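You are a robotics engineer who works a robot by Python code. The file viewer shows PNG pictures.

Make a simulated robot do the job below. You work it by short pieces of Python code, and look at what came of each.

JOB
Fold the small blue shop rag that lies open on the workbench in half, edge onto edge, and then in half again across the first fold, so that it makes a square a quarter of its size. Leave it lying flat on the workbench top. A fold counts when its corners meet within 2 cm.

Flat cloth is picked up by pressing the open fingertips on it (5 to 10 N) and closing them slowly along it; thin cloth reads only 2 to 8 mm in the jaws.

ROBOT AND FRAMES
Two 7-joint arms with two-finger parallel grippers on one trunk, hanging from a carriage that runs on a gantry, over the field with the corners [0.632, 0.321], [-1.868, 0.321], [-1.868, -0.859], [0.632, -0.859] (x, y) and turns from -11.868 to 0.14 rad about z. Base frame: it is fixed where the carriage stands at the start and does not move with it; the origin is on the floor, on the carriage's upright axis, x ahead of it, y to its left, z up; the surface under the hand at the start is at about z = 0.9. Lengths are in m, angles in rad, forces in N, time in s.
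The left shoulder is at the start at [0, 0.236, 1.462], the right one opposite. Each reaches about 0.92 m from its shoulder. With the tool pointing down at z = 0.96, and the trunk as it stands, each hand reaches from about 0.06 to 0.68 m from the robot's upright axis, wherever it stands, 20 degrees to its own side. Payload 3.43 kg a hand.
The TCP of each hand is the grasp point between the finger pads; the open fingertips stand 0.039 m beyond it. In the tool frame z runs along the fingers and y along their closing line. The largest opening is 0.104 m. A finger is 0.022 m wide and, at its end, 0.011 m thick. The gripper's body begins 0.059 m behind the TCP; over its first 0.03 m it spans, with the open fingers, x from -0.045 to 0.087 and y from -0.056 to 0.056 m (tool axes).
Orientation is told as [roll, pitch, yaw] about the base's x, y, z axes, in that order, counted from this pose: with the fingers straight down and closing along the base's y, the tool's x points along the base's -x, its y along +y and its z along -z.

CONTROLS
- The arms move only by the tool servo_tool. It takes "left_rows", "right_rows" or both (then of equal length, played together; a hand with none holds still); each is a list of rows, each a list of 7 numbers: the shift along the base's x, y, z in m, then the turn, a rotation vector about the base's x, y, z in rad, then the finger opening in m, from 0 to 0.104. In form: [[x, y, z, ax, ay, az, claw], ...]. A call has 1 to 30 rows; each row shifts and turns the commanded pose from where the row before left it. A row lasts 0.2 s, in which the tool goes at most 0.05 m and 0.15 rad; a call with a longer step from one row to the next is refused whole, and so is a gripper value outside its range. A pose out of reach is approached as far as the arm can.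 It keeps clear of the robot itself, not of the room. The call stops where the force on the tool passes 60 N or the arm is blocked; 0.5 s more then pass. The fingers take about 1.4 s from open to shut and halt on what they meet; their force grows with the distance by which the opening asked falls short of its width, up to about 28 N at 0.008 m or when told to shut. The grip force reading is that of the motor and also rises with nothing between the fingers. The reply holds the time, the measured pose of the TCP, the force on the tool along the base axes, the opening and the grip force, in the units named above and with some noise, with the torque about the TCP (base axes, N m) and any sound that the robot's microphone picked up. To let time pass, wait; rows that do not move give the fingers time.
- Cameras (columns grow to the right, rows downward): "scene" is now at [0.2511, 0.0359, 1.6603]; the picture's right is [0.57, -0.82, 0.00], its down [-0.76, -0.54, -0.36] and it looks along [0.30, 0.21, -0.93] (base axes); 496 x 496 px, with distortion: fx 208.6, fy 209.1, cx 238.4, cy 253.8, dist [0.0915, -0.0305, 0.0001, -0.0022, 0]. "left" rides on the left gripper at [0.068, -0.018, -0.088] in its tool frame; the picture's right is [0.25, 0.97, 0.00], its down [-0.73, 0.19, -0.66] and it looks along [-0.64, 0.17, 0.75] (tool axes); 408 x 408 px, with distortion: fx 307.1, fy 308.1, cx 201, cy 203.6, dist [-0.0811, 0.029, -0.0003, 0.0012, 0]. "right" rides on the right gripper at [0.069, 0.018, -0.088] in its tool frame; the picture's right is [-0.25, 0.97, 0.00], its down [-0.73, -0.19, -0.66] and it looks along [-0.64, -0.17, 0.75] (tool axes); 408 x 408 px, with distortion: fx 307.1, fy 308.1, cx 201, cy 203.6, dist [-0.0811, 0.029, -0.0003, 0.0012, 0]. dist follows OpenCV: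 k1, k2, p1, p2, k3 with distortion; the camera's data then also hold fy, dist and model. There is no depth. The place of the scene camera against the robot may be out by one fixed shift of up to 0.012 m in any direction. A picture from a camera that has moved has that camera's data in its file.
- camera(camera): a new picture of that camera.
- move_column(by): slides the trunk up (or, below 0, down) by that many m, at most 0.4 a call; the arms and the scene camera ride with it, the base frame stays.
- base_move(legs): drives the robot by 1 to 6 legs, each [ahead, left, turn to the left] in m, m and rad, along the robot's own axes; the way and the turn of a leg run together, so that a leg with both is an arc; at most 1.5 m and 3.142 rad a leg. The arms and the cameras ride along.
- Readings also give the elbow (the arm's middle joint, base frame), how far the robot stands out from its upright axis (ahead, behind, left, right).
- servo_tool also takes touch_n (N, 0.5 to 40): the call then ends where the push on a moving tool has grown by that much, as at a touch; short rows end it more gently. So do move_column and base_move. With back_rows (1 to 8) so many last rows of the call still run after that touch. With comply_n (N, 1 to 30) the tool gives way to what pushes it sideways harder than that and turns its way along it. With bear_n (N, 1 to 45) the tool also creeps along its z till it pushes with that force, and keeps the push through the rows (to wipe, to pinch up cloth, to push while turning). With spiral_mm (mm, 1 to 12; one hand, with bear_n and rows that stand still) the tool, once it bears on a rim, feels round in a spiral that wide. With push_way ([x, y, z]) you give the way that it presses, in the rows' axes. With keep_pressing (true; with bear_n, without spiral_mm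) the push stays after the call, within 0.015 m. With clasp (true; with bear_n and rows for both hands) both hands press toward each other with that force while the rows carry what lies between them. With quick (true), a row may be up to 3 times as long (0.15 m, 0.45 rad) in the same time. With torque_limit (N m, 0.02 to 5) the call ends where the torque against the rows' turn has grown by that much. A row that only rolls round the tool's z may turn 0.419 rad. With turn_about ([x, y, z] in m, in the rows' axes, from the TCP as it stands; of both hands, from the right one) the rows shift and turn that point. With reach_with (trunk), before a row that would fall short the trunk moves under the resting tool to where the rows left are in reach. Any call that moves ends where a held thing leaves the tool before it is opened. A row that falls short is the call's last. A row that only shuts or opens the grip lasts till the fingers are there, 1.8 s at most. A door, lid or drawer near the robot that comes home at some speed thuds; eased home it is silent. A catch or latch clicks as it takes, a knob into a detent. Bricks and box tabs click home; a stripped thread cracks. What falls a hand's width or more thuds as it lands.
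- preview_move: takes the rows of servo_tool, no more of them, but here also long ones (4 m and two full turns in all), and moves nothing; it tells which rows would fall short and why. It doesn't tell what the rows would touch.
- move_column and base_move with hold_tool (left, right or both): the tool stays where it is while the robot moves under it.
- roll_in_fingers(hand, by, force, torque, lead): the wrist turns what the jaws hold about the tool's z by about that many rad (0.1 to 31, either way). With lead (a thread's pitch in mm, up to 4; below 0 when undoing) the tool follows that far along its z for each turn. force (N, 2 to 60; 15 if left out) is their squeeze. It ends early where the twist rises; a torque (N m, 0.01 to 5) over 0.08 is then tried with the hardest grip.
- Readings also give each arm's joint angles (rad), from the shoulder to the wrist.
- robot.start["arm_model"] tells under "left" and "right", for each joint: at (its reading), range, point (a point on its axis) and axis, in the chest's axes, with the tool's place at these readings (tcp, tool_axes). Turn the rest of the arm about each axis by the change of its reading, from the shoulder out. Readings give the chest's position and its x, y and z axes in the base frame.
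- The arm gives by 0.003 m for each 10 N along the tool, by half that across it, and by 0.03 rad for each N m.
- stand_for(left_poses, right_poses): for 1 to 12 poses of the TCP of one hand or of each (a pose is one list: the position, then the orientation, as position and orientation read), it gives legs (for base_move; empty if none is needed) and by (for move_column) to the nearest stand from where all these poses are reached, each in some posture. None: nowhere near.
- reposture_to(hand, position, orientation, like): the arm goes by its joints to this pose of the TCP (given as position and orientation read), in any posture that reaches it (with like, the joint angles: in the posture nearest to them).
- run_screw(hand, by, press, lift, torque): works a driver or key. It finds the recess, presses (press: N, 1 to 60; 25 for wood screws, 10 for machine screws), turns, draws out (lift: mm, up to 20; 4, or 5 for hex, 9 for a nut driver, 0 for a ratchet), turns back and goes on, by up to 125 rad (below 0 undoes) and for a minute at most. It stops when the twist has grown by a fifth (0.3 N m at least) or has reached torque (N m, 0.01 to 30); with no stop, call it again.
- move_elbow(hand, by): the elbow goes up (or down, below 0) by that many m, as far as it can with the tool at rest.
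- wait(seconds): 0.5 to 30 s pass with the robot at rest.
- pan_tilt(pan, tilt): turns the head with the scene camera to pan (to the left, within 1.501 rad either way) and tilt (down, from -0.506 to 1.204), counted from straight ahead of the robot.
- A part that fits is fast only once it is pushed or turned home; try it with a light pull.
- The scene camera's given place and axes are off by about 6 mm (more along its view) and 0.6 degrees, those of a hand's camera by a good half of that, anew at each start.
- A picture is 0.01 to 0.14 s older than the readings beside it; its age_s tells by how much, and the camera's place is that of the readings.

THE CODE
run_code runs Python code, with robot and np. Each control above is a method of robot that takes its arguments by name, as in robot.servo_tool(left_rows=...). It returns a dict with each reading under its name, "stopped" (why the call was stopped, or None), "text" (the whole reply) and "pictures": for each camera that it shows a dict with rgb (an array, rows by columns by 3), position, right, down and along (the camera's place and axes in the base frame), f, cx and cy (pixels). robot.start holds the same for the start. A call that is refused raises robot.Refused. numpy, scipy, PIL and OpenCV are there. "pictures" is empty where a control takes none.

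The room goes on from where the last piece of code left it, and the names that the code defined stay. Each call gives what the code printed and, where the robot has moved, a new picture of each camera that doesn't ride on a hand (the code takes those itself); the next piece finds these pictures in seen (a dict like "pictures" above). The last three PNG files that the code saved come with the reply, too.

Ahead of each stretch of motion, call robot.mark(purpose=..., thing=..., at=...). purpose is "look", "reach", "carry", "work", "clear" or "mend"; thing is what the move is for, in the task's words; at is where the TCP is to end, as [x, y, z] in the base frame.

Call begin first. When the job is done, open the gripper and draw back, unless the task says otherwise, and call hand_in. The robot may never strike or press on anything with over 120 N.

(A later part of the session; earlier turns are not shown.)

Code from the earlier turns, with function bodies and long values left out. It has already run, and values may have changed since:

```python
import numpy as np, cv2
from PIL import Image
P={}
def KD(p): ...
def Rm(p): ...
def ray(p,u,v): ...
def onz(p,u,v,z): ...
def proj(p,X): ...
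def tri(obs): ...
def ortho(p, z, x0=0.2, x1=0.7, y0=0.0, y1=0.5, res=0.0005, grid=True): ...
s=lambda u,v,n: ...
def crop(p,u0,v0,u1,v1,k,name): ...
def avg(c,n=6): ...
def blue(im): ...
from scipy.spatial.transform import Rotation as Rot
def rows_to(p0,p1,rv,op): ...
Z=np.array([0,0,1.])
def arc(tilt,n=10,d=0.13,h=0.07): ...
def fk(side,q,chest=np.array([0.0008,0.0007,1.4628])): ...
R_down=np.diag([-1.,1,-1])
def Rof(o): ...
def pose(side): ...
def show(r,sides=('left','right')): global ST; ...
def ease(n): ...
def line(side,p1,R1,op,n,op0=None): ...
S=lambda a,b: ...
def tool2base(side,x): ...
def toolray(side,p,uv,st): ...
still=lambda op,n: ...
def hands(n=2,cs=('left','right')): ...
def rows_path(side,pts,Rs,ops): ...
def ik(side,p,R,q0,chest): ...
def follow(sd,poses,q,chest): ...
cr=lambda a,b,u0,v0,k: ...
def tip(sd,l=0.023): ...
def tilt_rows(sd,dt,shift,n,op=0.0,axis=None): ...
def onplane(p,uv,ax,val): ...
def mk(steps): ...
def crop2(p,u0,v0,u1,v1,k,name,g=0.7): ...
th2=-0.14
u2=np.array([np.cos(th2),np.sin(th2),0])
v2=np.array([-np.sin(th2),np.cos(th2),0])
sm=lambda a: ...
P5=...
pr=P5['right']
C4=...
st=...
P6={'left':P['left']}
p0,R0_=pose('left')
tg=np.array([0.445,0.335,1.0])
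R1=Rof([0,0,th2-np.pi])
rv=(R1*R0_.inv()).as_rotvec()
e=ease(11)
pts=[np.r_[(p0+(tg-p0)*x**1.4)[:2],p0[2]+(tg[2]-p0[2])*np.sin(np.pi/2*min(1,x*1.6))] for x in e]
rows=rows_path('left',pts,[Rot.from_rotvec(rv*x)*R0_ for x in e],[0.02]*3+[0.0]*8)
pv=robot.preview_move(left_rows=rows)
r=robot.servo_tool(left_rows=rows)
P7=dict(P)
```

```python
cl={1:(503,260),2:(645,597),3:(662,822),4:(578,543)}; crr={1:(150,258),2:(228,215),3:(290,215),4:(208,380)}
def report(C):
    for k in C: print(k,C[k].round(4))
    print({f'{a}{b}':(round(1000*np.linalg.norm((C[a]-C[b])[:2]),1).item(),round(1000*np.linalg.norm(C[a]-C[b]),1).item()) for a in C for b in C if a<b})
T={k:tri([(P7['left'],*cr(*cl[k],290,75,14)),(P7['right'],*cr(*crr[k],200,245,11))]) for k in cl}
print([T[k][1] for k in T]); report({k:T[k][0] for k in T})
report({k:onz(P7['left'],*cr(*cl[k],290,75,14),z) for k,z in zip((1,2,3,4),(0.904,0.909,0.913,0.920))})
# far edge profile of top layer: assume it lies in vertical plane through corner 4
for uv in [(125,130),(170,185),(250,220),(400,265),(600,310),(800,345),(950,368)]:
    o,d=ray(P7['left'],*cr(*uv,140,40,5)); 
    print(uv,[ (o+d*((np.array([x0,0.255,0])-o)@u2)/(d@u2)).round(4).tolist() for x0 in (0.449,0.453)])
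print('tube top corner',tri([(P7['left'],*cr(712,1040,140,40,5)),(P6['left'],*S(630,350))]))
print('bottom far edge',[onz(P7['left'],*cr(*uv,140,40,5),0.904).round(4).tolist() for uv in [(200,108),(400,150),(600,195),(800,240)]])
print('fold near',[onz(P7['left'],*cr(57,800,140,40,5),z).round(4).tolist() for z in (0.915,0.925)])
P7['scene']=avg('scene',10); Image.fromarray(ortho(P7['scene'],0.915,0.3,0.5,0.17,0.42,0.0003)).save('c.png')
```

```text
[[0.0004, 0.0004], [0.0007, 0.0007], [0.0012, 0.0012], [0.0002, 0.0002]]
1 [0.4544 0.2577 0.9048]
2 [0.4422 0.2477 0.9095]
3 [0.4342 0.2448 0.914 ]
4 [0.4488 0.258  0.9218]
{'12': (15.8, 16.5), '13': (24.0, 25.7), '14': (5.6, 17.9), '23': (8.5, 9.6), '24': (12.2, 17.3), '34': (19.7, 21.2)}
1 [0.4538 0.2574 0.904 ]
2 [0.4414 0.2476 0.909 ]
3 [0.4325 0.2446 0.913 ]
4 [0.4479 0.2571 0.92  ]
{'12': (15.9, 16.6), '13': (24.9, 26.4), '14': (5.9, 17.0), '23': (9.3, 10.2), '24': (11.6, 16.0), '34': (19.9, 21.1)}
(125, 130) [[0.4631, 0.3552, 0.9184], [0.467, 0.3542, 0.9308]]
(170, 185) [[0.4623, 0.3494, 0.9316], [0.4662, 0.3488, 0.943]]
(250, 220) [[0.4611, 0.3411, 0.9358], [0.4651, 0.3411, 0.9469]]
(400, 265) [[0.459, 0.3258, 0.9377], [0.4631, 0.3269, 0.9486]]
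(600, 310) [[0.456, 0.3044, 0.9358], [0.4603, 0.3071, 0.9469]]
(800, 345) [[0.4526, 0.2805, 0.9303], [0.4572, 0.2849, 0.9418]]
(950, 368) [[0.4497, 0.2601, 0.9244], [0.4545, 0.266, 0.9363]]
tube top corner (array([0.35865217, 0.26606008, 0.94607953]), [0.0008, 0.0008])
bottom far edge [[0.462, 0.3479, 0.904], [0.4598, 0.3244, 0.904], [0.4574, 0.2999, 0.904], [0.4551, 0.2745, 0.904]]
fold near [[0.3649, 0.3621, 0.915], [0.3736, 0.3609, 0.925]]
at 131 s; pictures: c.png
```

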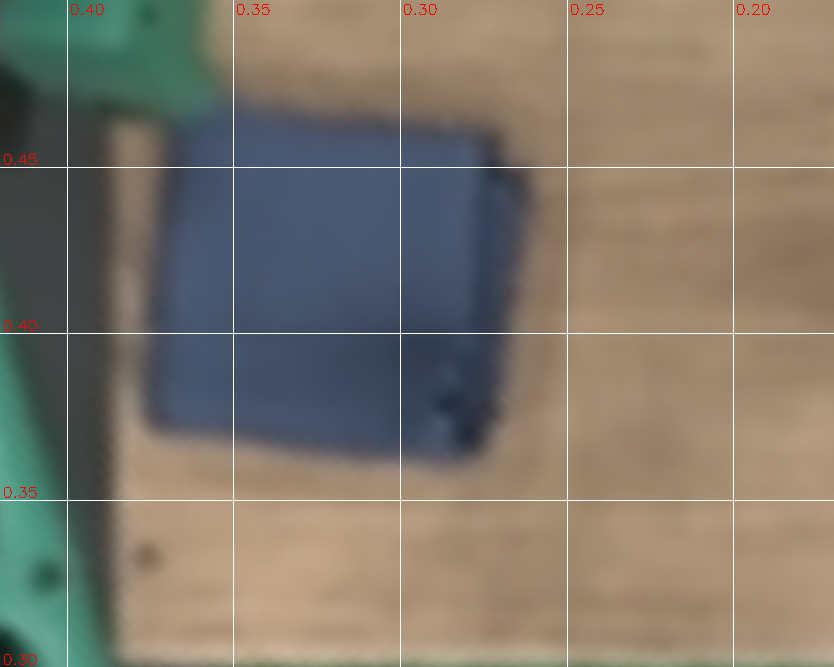

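```python
tg=[0.370,0.303,0.985]
robot.mark(purpose='reach',thing='blue shop rag',at=tg)
lr=line('left',tg,Rof([0,0,-0.11-np.pi]),0.045,6)
r=robot.servo_tool(left_rows=lr,right_rows=still(0.104,6)); show(r)
hands(4); P8=dict(P)
crop2(P['right'],200,235,340,305,8,'a.png',0.8)
```

```text
stopped None t 132.8
left [0.3666, 0.3022, 0.9849] [-0.002, 0.004, 3.035] F [-0.2, 0.1, 0.1] T [-0.01, 0.0, 0.02] op 0.045 g 0.0
right [0.39, 0.0391, 1.0414] [-0.002, 0.001, 1.475] F [-0.6, 0.0, 0.8] T [0.01, 0.03, 0.0] op 0.1042 g 0.1
at 133 s; pictures: scene, left.png, right.png, a.png
```

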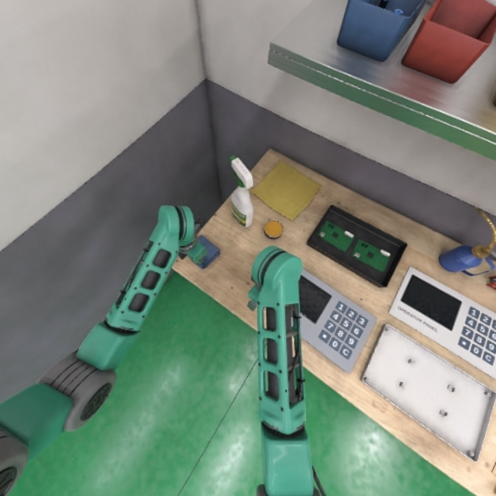

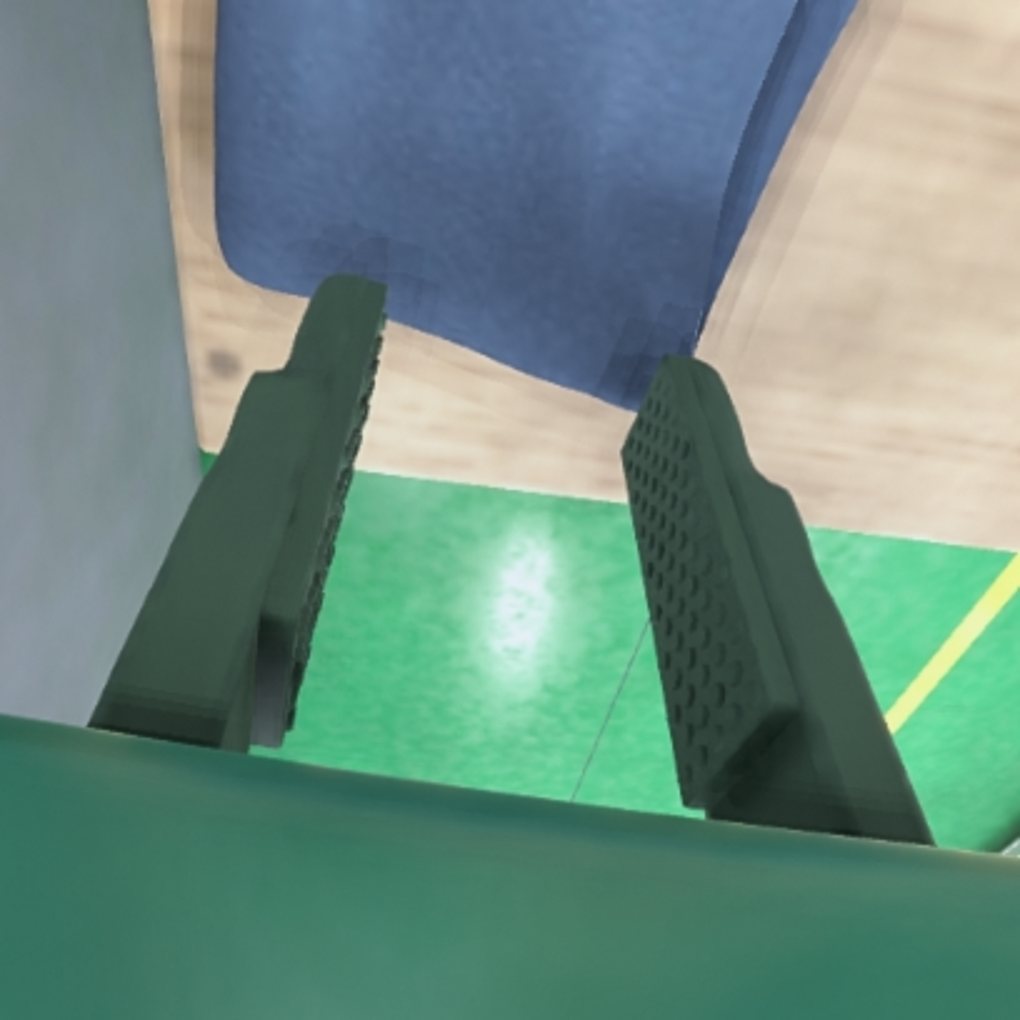

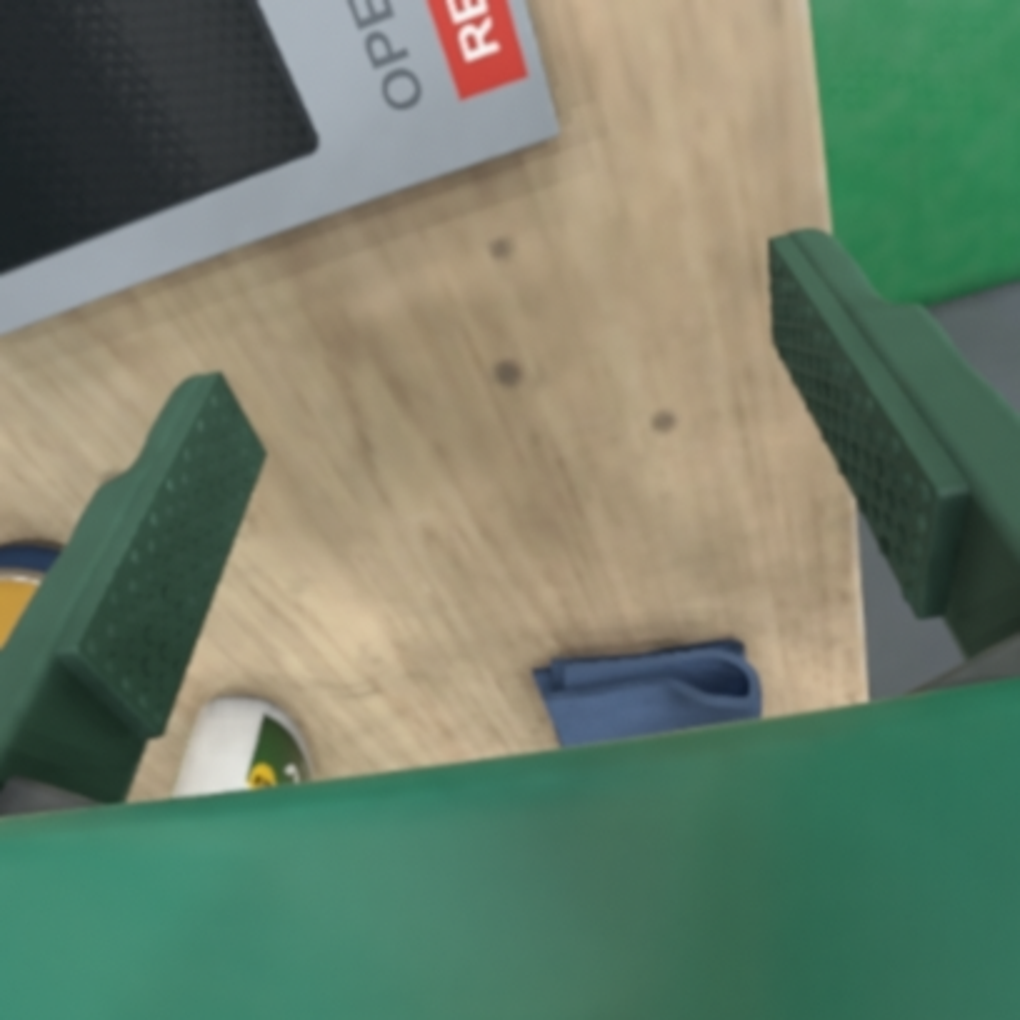

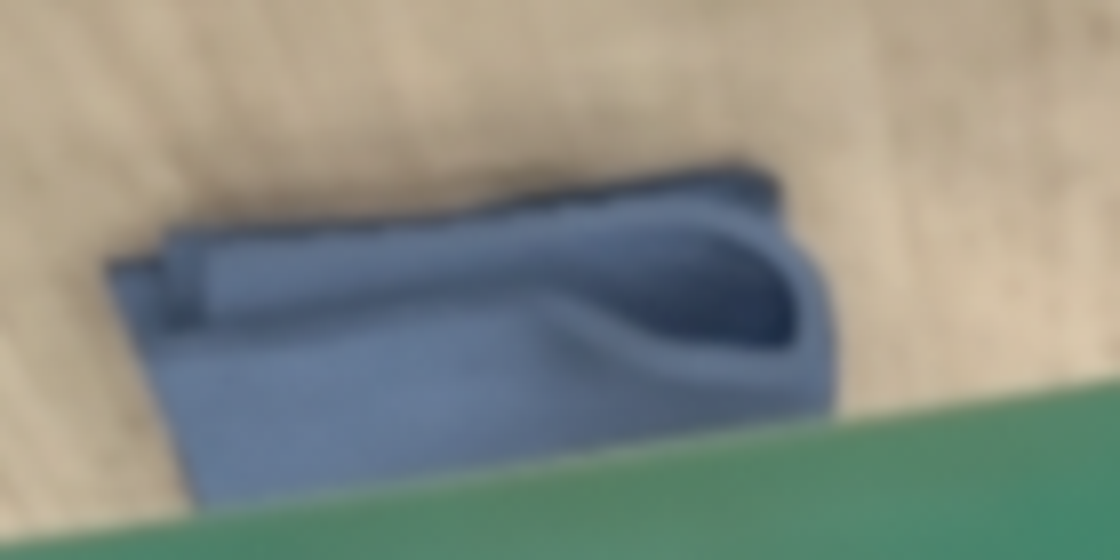

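```python
robot.mark(purpose='work',thing='blue shop rag',at=[0.368,0.303,0.943])
rows=[[0.0005,0.0004,-0.006,0,0,0,0.045]]*2+[[0,0,-0.005,0,0,0,0.045]]*5+[[0,0,-0.003,0,0,0,0.045]]*3
r=robot.servo_tool(left_rows=rows,touch_n=5); show(r,['left'])
hands(1,['left']); P['right']=avg('right',4)
crop2(P['right'],200,235,340,305,8,'a.png',0.8)
```

```text
stopped stopped in row 10 (left hand): the force on the tool changed by as much as was asked; the commanded pose now lies on the row's line, as far along as the tool got t 135.6
left [0.3709, 0.3046, 0.9427] [-0.002, 0.004, 3.035] F [-1.0, -0.6, 4.1] T [-0.02, 0.0, 0.02] op 0.0445 g 0.0
at 136 s; pictures: scene, left.png, a.png
```

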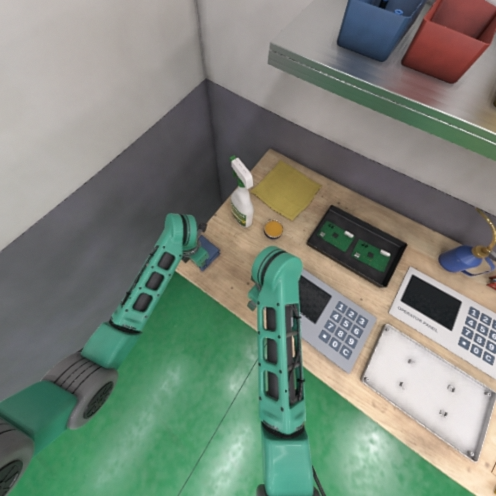

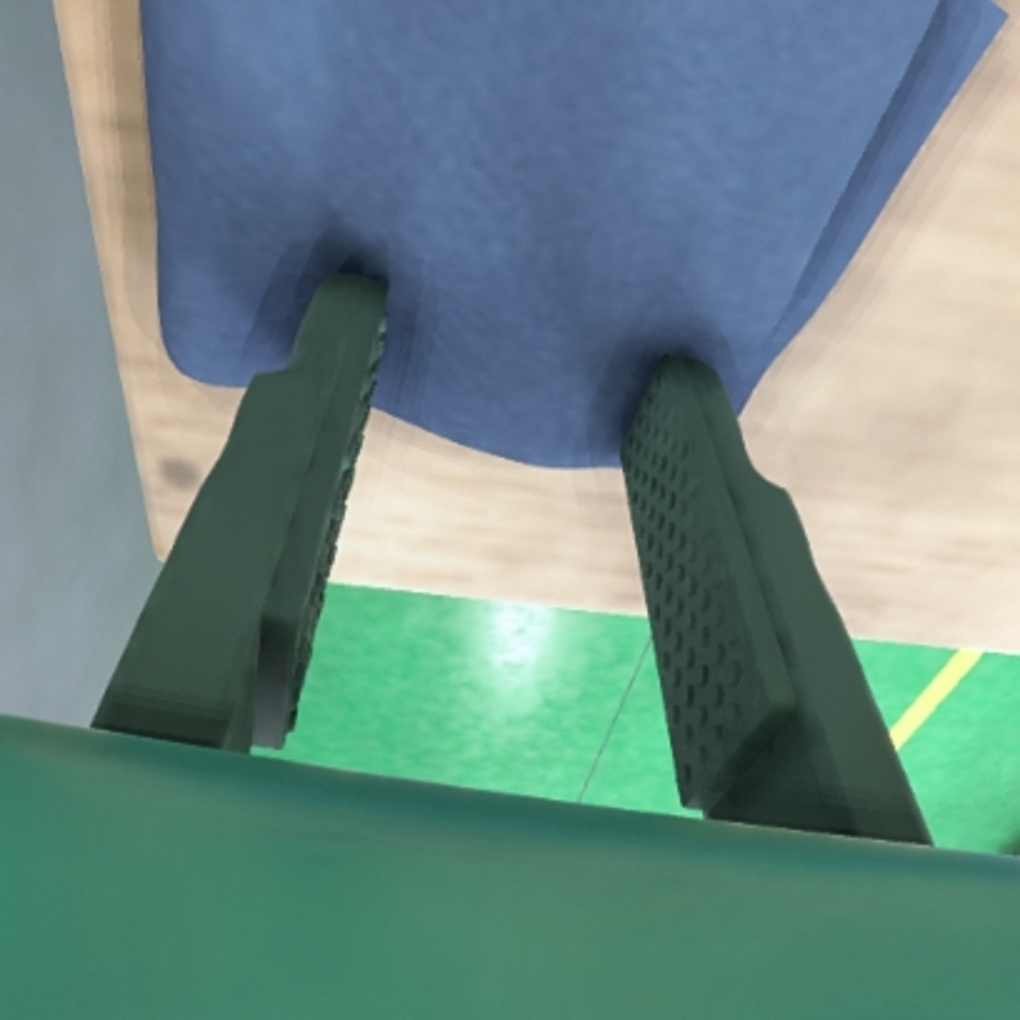

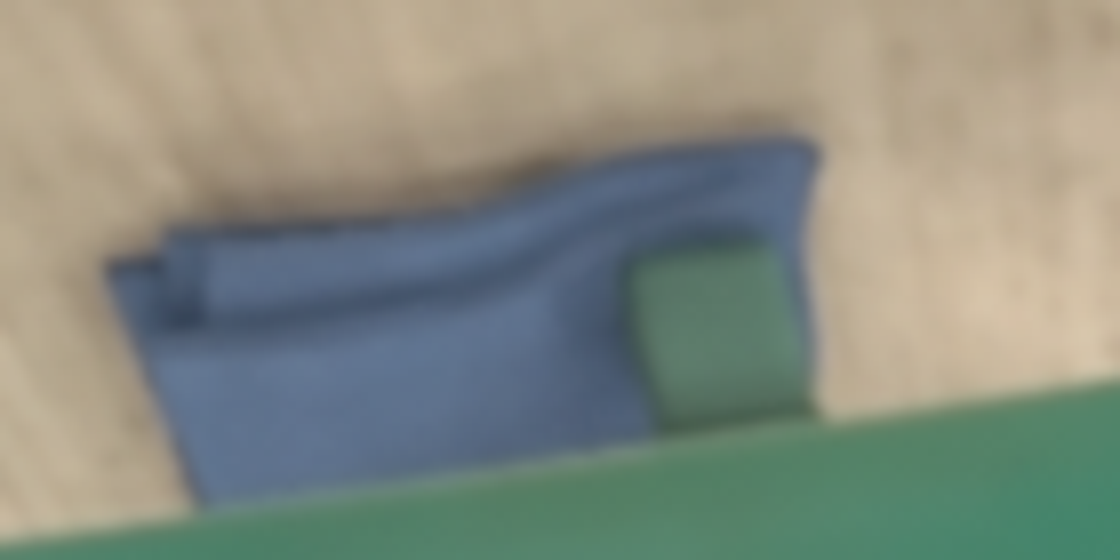

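```python
def spline(side,way,n,R1,ops):
    from scipy.interpolate import PchipInterpolator
    p0,R0_=pose(side); W=np.array([p0]+[np.array(w,float) for w in way]); sN=np.r_[0,np.cumsum(np.linalg.norm(np.diff(W,axis=0),axis=1))]; sN/=sN[-1]
    f=PchipInterpolator(sN,W); e=ease(n); rv=(R1*R0_.inv()).as_rotvec()
    return rows_path(side,[f(x) for x in e],[Rot.from_rotvec(rv*x)*R0_ for x in e],ops)
n=14
for lean in (0,0.15,0.3):
    RLb=Rot.from_rotvec([-lean,0,0])*Rof([0,0,-0.08-np.pi]); off=np.array([0,0.022*np.sin(lean),0.022*np.cos(lean)])
    lr=spline('left',[[0.372,0.306,0.975],[0.405,0.345,0.985],np.array([0.441,0.376,0.94])+off,np.array([0.441,0.376,0.907])+off],n,RLb,[0.045]*4+[0.002]*(n-4))
    rr=spline('right',[[0.418,0.2,0.975],[0.422,0.226,0.93]],n,Rof([0,0,np.pi/2-0.13]),[0.002]*n)
    print(lean,robot.preview_move(left_rows=lr+[[0,-0.004,0,0,0,0,0.002]],right_rows=rr+[[0.008,0.02,0,0,0,0,0.002]])['text'])
```

```text
0 right hand would fall short: row 15 (row 15: the arm is stretched; short by 0.017 m and 0.0 rad; the last pose is in reach with the trunk moved by -0.3 m; with reach_with the robot looks for a place from which the rows are in reach)
0.15 right hand would fall short: row 15 (row 15: the arm is stretched; short by 0.017 m and 0.0 rad; the last pose is in reach with the trunk moved by -0.3 m; with reach_with the robot looks for a place from which the rows are in reach)
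0.3 right hand would fall short: row 15 (row 15: the arm is stretched; short by 0.017 m and 0.0 rad; the last pose is in reach with the trunk moved by -0.3 m; with reach_with the robot looks for a place from which the rows are in reach)
at 136 s; pictures: scene
```

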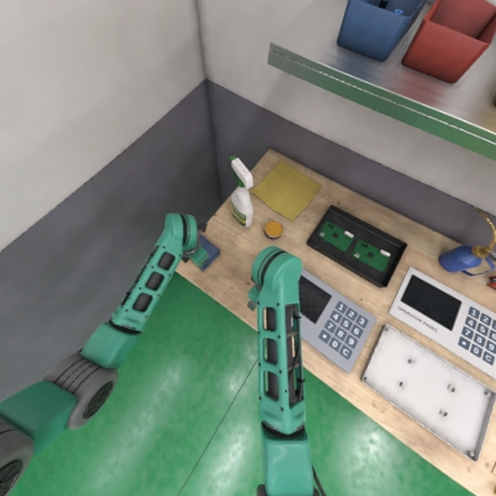

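```python
RLb=Rot.from_rotvec([-0.1,0,0])*Rof([0,0,-0.08-np.pi]); offL=-RLb.as_matrix()@R_down@np.array([0,0,0.022])
lr=spline('left',[[0.372,0.306,0.975],[0.405,0.345,0.985],np.array([0.441,0.376,0.94])+offL,np.array([0.441,0.376,0.907])+offL],n,RLb,[0.045]*4+[0.002]*(n-4))
for lean in (0.15,0.2,0.25,0.3):
    RRb=Rot.from_rotvec(-v2*lean)*Rof([0,0,np.pi/2-0.13]); offR=-RRb.as_matrix()@R_down@np.array([0,0,0.022])
    rr=spline('right',[np.array([0.418,0.2,0.953])+offR,np.array([0.422,0.226,0.9085])+offR],n,RRb,[0.002]*n)
    print(lean,robot.preview_move(left_rows=lr+[[0,-0.004,0,0,0,0,0.002]],right_rows=rr+[[0.01,0.025,0,0,0,0,0.002]])['text'])
print(np.round(np.array(lr)[:,:3].cumsum(0)+pose('left')[0],3))
```

```text
0.15 every row is in reach
0.2 every row is in reach
0.25 every row is in reach
0.3 every row is in reach
[[0.371 0.305 0.952]
 [0.371 0.305 0.963]
 [0.372 0.306 0.973]
 [0.374 0.308 0.978]
 [0.382 0.318 0.981]
 [0.394 0.333 0.984]
 [0.406 0.346 0.985]
 [0.419 0.358 0.982]
 [0.432 0.37  0.975]
 [0.44  0.377 0.967]
 [0.441 0.378 0.958]
 [0.441 0.378 0.948]
 [0.441 0.378 0.938]
 [0.441 0.378 0.929]]
at 136 s; pictures: scene
```

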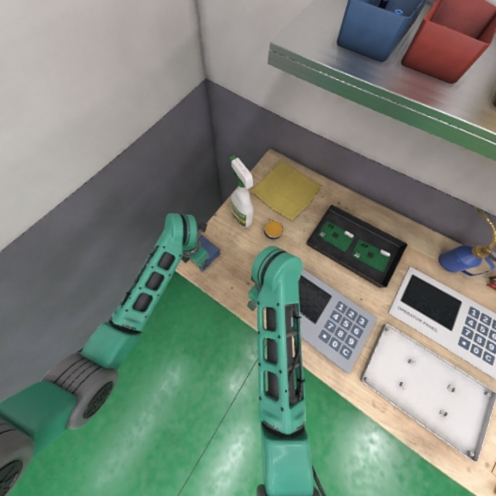

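```python
RRb=Rot.from_rotvec(-v2*0.15)*Rof([0,0,np.pi/2-0.13]); offR=-RRb.as_matrix()@R_down@np.array([0,0,0.022])
rr=spline('right',[np.array([0.418,0.2,0.953])+offR,np.array([0.423,0.227,0.9075])+offR],n,RRb,[0.002]*n)
robot.mark(purpose='mend',thing='blue shop rag',at=[0.42,0.227,0.929])
r=robot.servo_tool(left_rows=lr,right_rows=rr); show(r); print(tip('left',0.022),tip('right',0.022))
hands(3); P9=dict(P)
```

```text
stopped None t 138.8
left [0.4406, 0.3767, 0.9272] [0.103, 0.005, 3.06] F [-0.7, 0.1, -0.8] T [0.02, 0.0, 0.01] op 0.0 g 25.3
right [0.4196, 0.2249, 0.9286] [-0.15, -0.001, 1.438] F [-0.8, 0.0, -1.2] T [0.01, -0.03, 0.0] op 0.0 g 18.8
[0.4405247  0.37443661 0.90531687] [0.42286157 0.22448626 0.90684705]
at 139 s; pictures: scene, left.png, right.png
```

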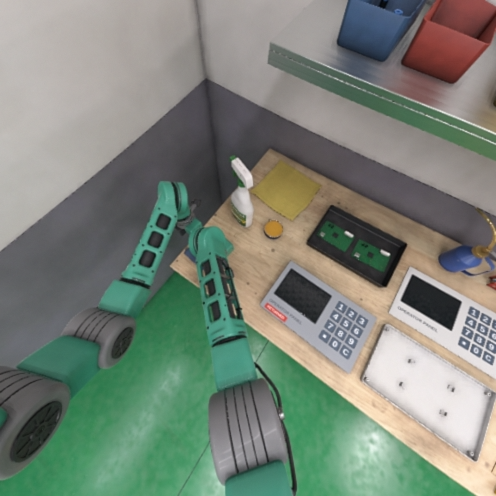

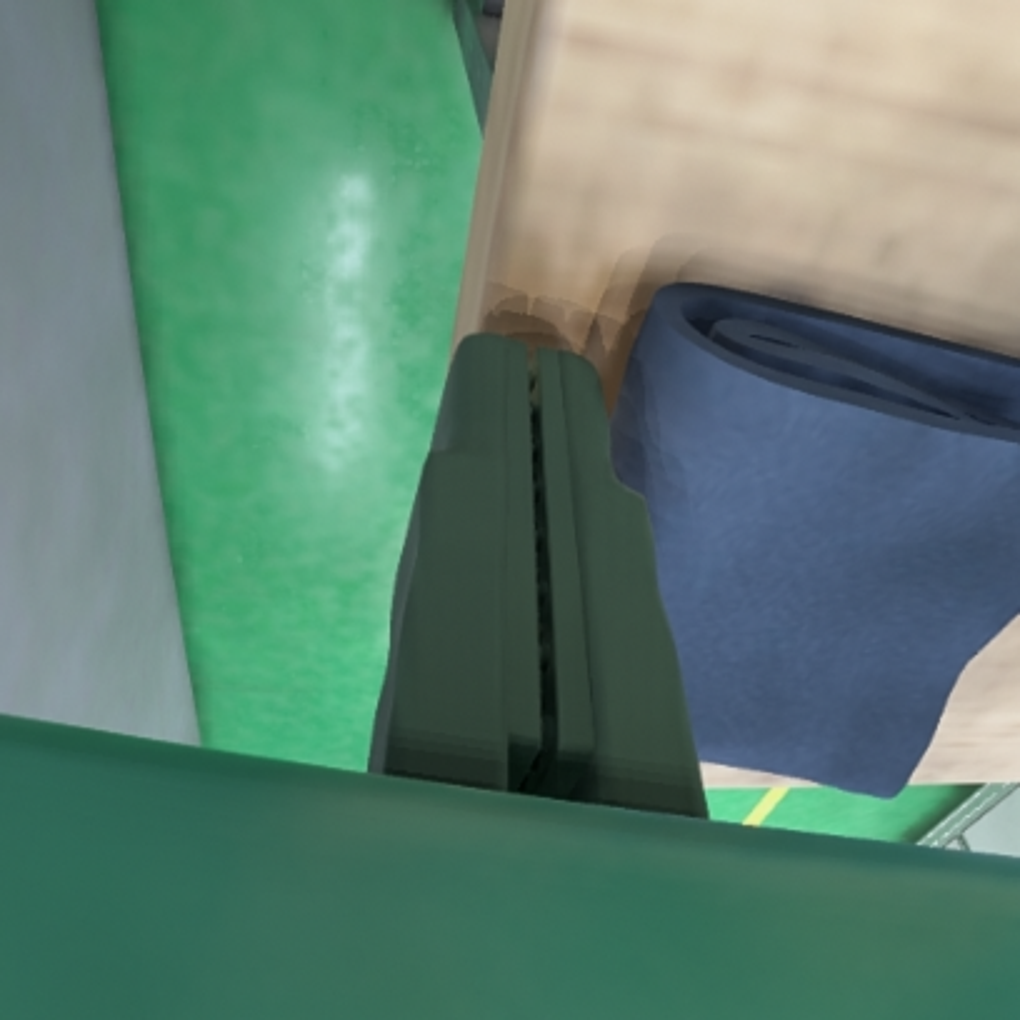

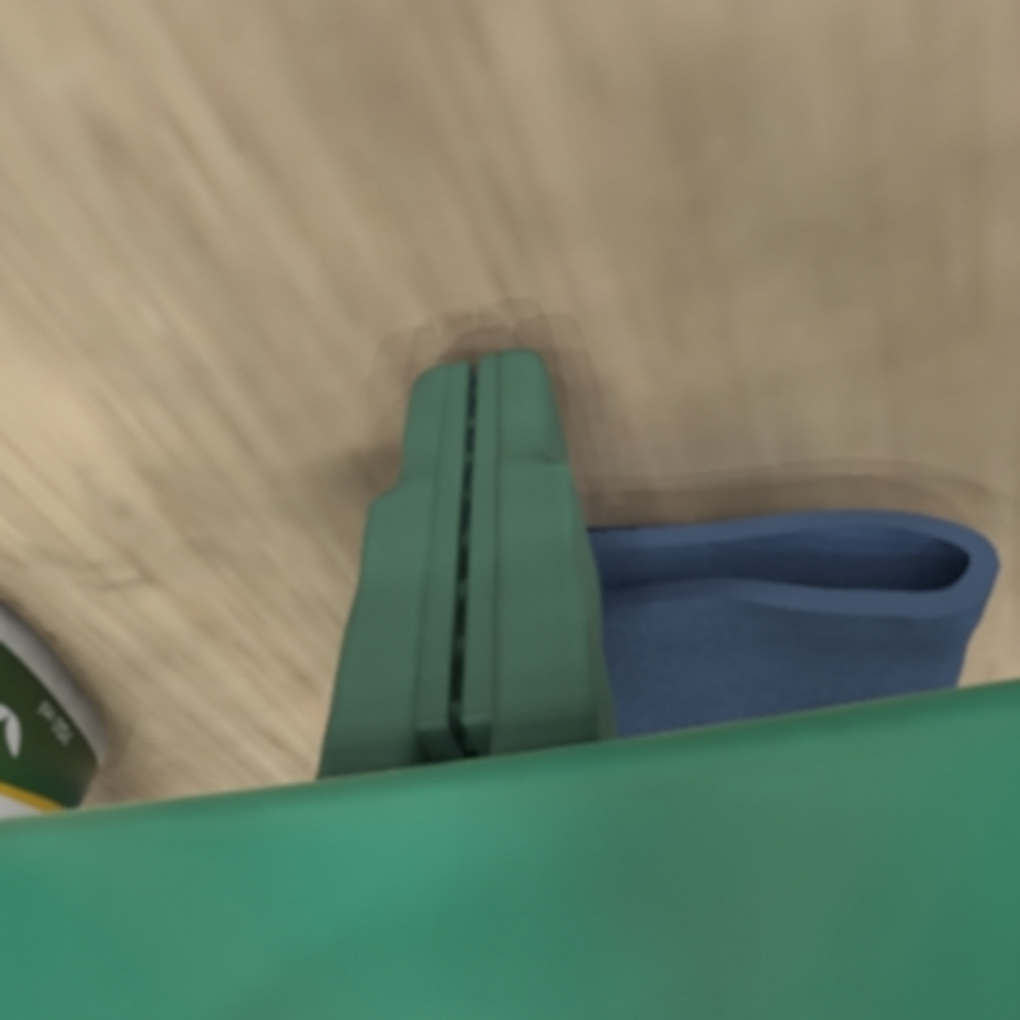

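```python
robot.mark(purpose='mend',thing='blue shop rag',at=[0.4255,0.243,0.929])
lr=[[0,-0.0025,0.0005,0,0,0,0.002],[0,-0.002,0,0,0,0,0.002]]+still(0.002,4)
rr=[[0.0005,0.004,0,0,0,0,0.002],[0.0005,0.004,0,0,0,0,0.002]]+[[0.0013,0.0024,0,0,0,0,0.002]]*4
r=robot.servo_tool(left_rows=lr,right_rows=rr); show(r); print(tip('left',0.022),tip('right',0.022))
hands(3); P10=dict(P)
a=np.vstack([P9['left']['rgb'][100:200,230:408],P10['left']['rgb'][100:200,230:408]])
Image.fromarray(((a/255.)**0.6*255).astype(np.uint8)).resize((178*5,1000),Image.BICUBIC).save('a.png')
```

```text
stopped None t 140.4
left [0.4395, 0.3733, 0.929] [0.103, 0.009, 3.061] F [0.2, -1.0, -0.4] T [-0.02, 0.04, 0.03] op 0.0 g 25.9
right [0.4252, 0.2447, 0.9284] [-0.149, -0.001, 1.437] F [0.3, 0.5, -0.4] T [-0.01, -0.02, 0.03] op 0.0 g 19.6
[0.43951421 0.37102949 0.90711748] [0.4284396  0.2442859  0.90664377]
at 140 s; pictures: scene, left.png, right.png, a.png
```

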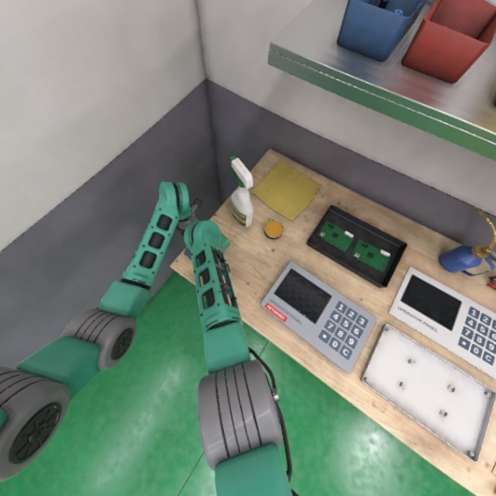

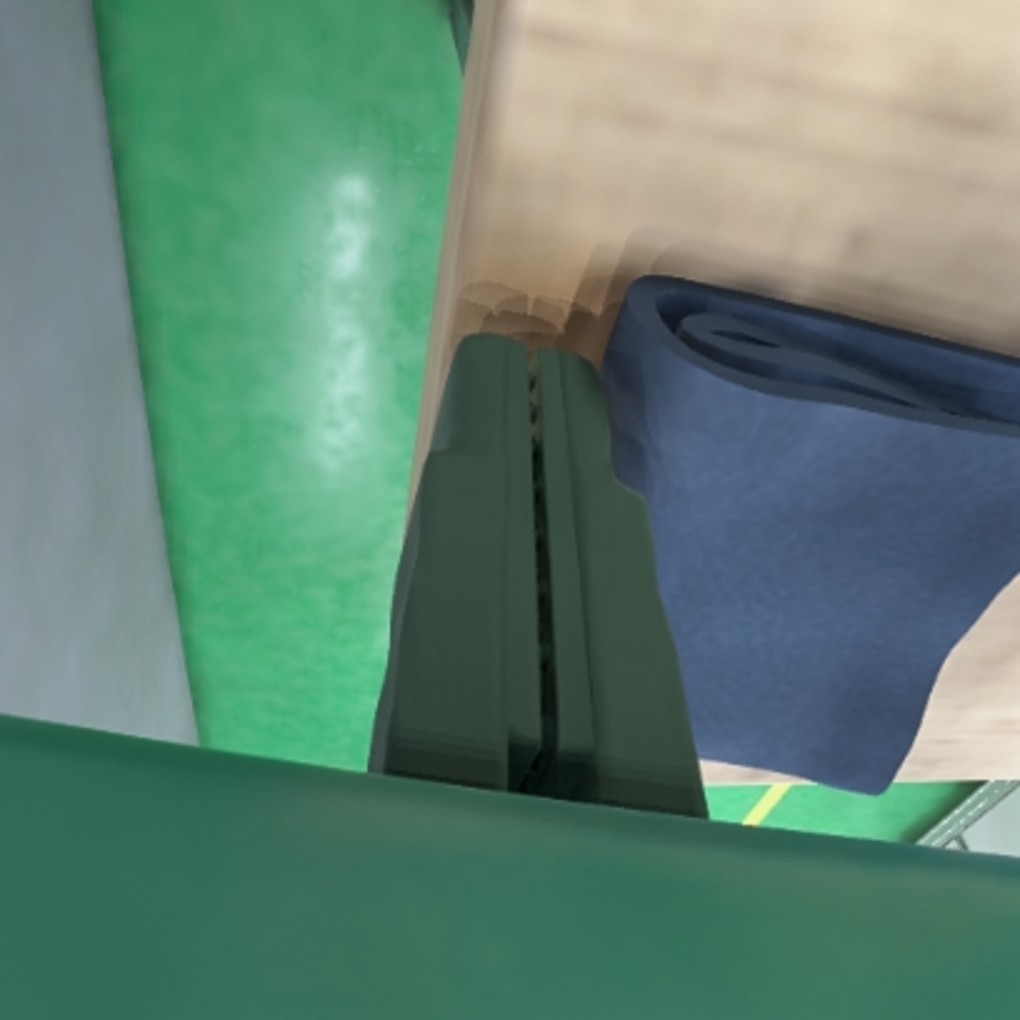

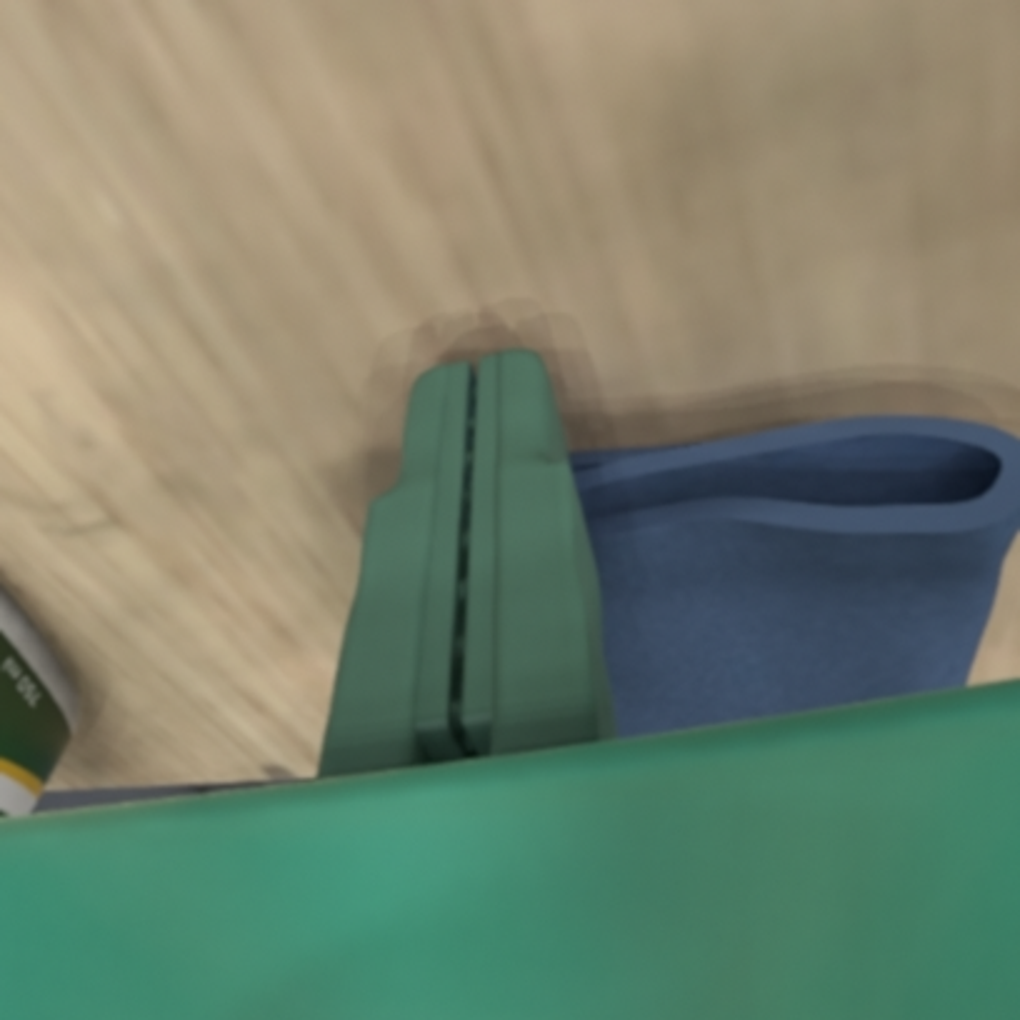

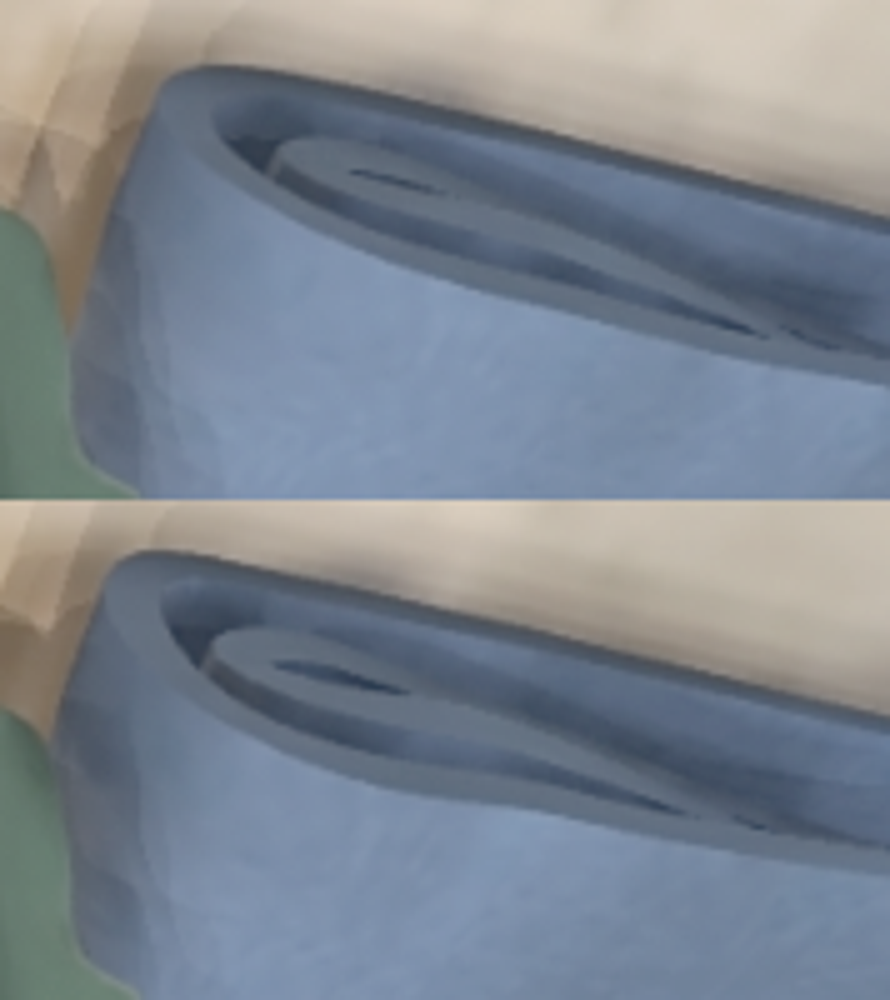

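```python
for nm,Q in (('before',P9),('after',P10)):
    im=ortho(Q['right'],0.922,0.33,0.45,0.22,0.30,0.00015,grid=False)
    im=((im/255.)**0.6*255).astype(np.uint8)
    for y in np.arange(0.23,0.30,0.01):
        c=int((0.30-y)/0.00015); cv2.line(im,(c,0),(c,im.shape[0]),(255,255,255),1); cv2.putText(im,f'{y:.2f}',(c+2,14),0,0.45,(255,0,0),1)
    for x in np.arange(0.34,0.45,0.02):
        c=int((0.45-x)/0.00015); cv2.putText(im,f'{x:.2f}',(2,c),0,0.45,(255,0,0),1)
    globals()['im_'+nm]=im
Image.fromarray(np.hstack([im_before,im_after])).save('a.png')
```

```text
at 140 s; pictures: a.png
```

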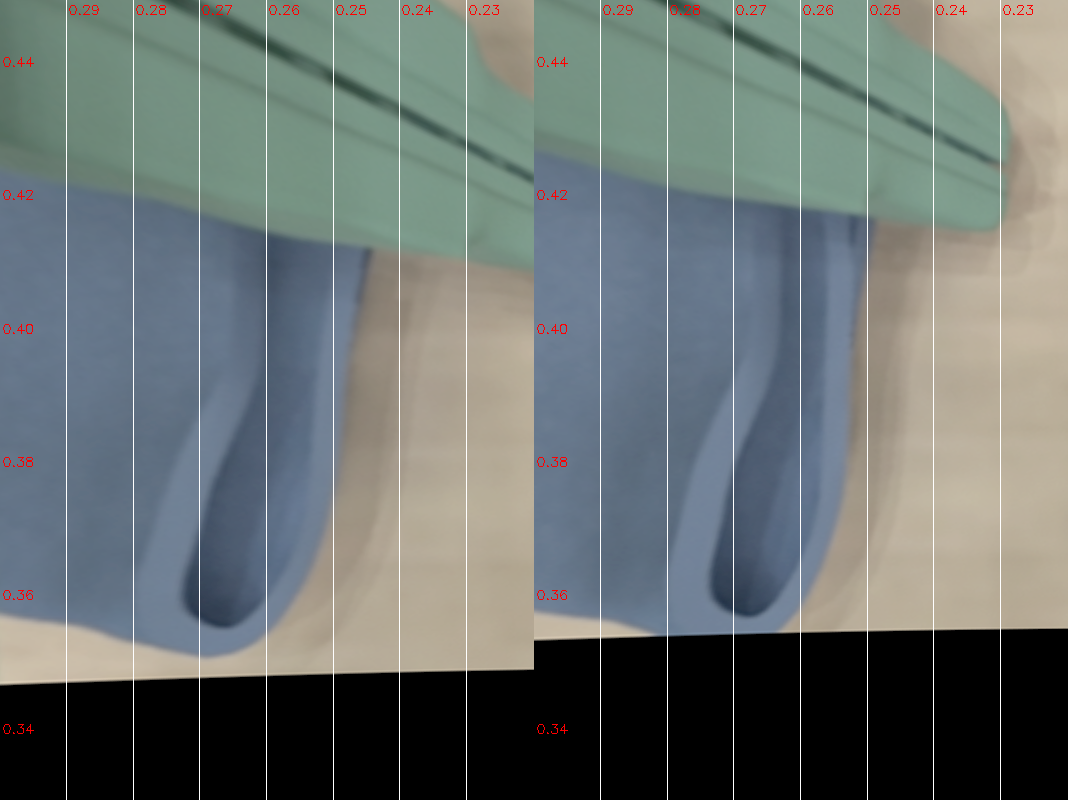

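```python
best=None
for lean in (0.3,0.4,0.5):
    RLp=Rot.from_rotvec([-lean,0,0])*Rof([0,0,-0.08-np.pi]); offL=-RLp.as_matrix()@R_down@np.array([0,0,0.022])
    p0,_=pose('left')
    lr=spline('left',[p0+np.array([0,0.006,0.025]),np.array([0.44,0.366,0.955])+offL,np.array([0.44,0.347,0.95])+offL],9,RLp,[0.002]*9)
    dn=[[0,-0.0012,-0.005,0,0,0,0.002]]*5+[[0,0,-0.004,0,0,0,0.002]]*3
    t=robot.preview_move(left_rows=lr+dn)['text']; print(lean,t)
    if t.startswith('every row'): best=lean; break
if best:
    robot.mark(purpose='work',thing='blue shop rag',at=[0.44,0.348,0.937])
    r=robot.servo_tool(left_rows=lr); show(r,['left'])
    r=robot.servo_tool(left_rows=dn,touch_n=5); show(r); print(tip('left',0.022))
    hands(1)
```

```text
0.3 every row is in reach
stopped None t 142.7
left [0.4401, 0.353, 0.9715] [0.297, 0.022, 3.063] F [0.6, 0.7, 0.3] T [-0.01, 0.02, 0.05] op 0.0 g 25.7
stopped None t 144.7
left [0.4405, 0.3476, 0.9364] [0.297, 0.022, 3.063] F [-0.8, 0.2, 2.4] T [0.0, 0.0, 0.05] op 0.0 g 25.9
right [0.4252, 0.2445, 0.9282] [-0.149, -0.001, 1.437] F [0.2, 0.5, 0.1] T [0.0, -0.01, 0.01] op 0.0 g 19.0
[0.44045586 0.34114518 0.91536828]
at 145 s; pictures: scene, left.png, right.png
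```

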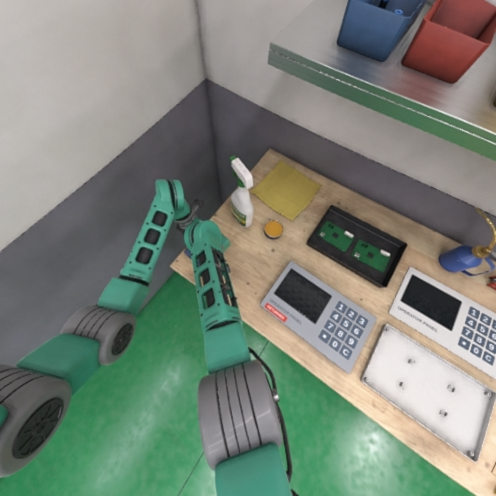

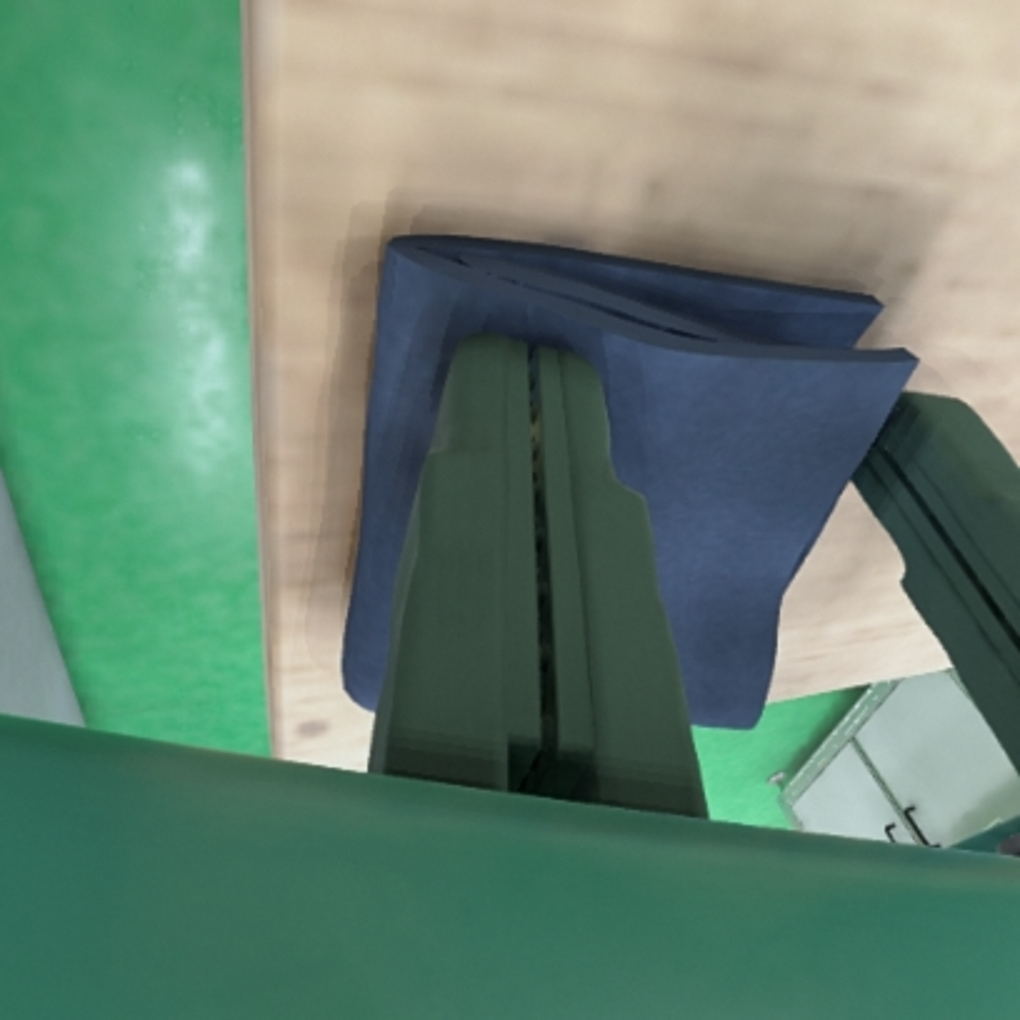

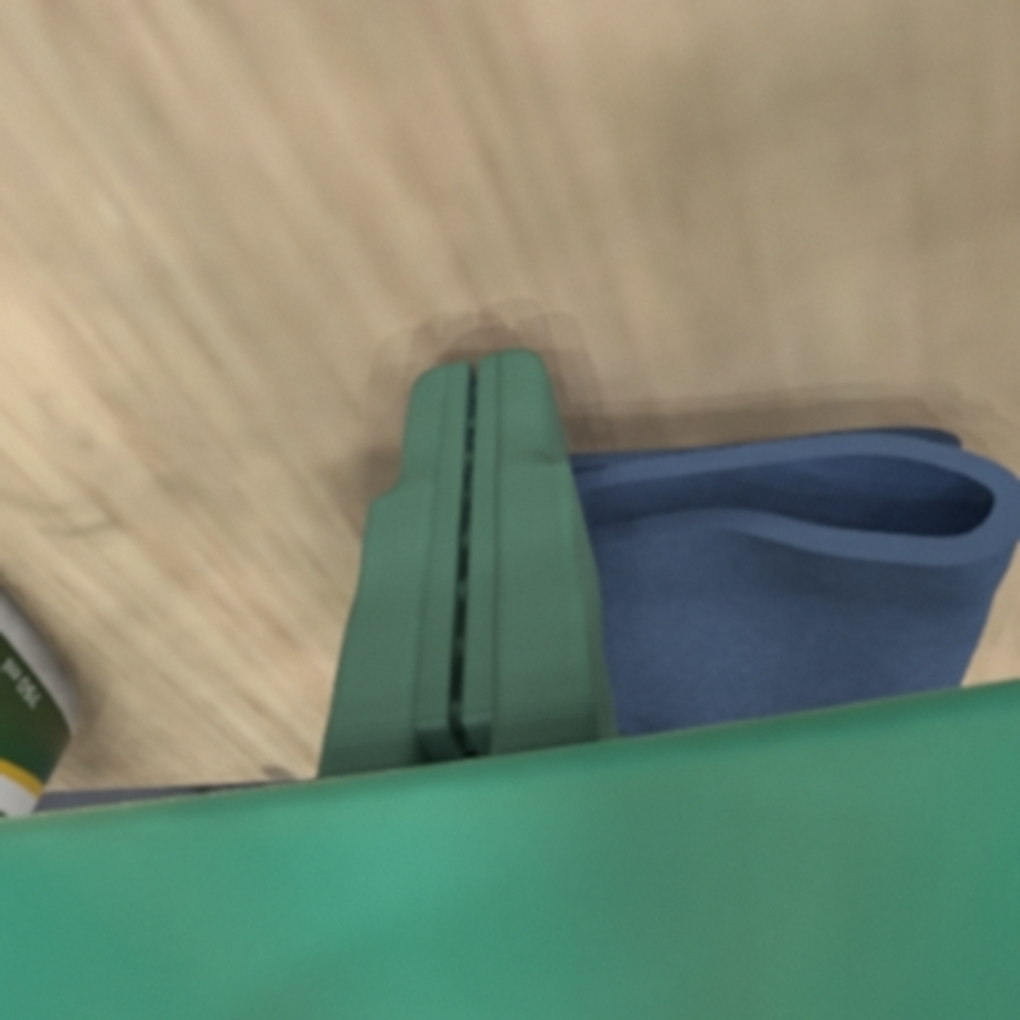

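```python
n=10
pL,_=pose('left'); pR,_=pose('right')
lr=spline('left',[pL+np.array([0,0.002,0.025]),[0.448,0.335,0.995],[0.458,0.315,1.005]],n,Rof([0,0,-0.1-np.pi]),[0.002]*4+[0.104]*6)
rr=spline('right',[pR+np.array([-0.001,-0.02,0.002]),[0.425,0.19,0.955],[0.43,0.165,0.98]],n,Rof([0,0,np.pi/2-0.13]),[0.002]*4+[0.104]*6)
pv=robot.preview_move(left_rows=lr,right_rows=rr); print(pv['text'])
robot.mark(purpose='clear',thing='blue shop rag',at=[0.458,0.315,1.005])
r=robot.servo_tool(left_rows=lr,right_rows=rr); show(r)
hands(5); P11=dict(P)
```

```text
every row is in reach
stopped None t 147.2
left [0.4591, 0.3154, 1.0033] [0.002, 0.002, 3.048] F [0.5, -0.4, 0.4] T [0.0, 0.01, -0.02] op 0.1039 g 0.0
right [0.4308, 0.1649, 0.9812] [0.002, -0.004, 1.445] F [0.6, 0.6, -0.4] T [-0.05, 0.03, 0.03] op 0.1036 g 0.1
at 147 s; pictures: scene, left.png, right.png
```

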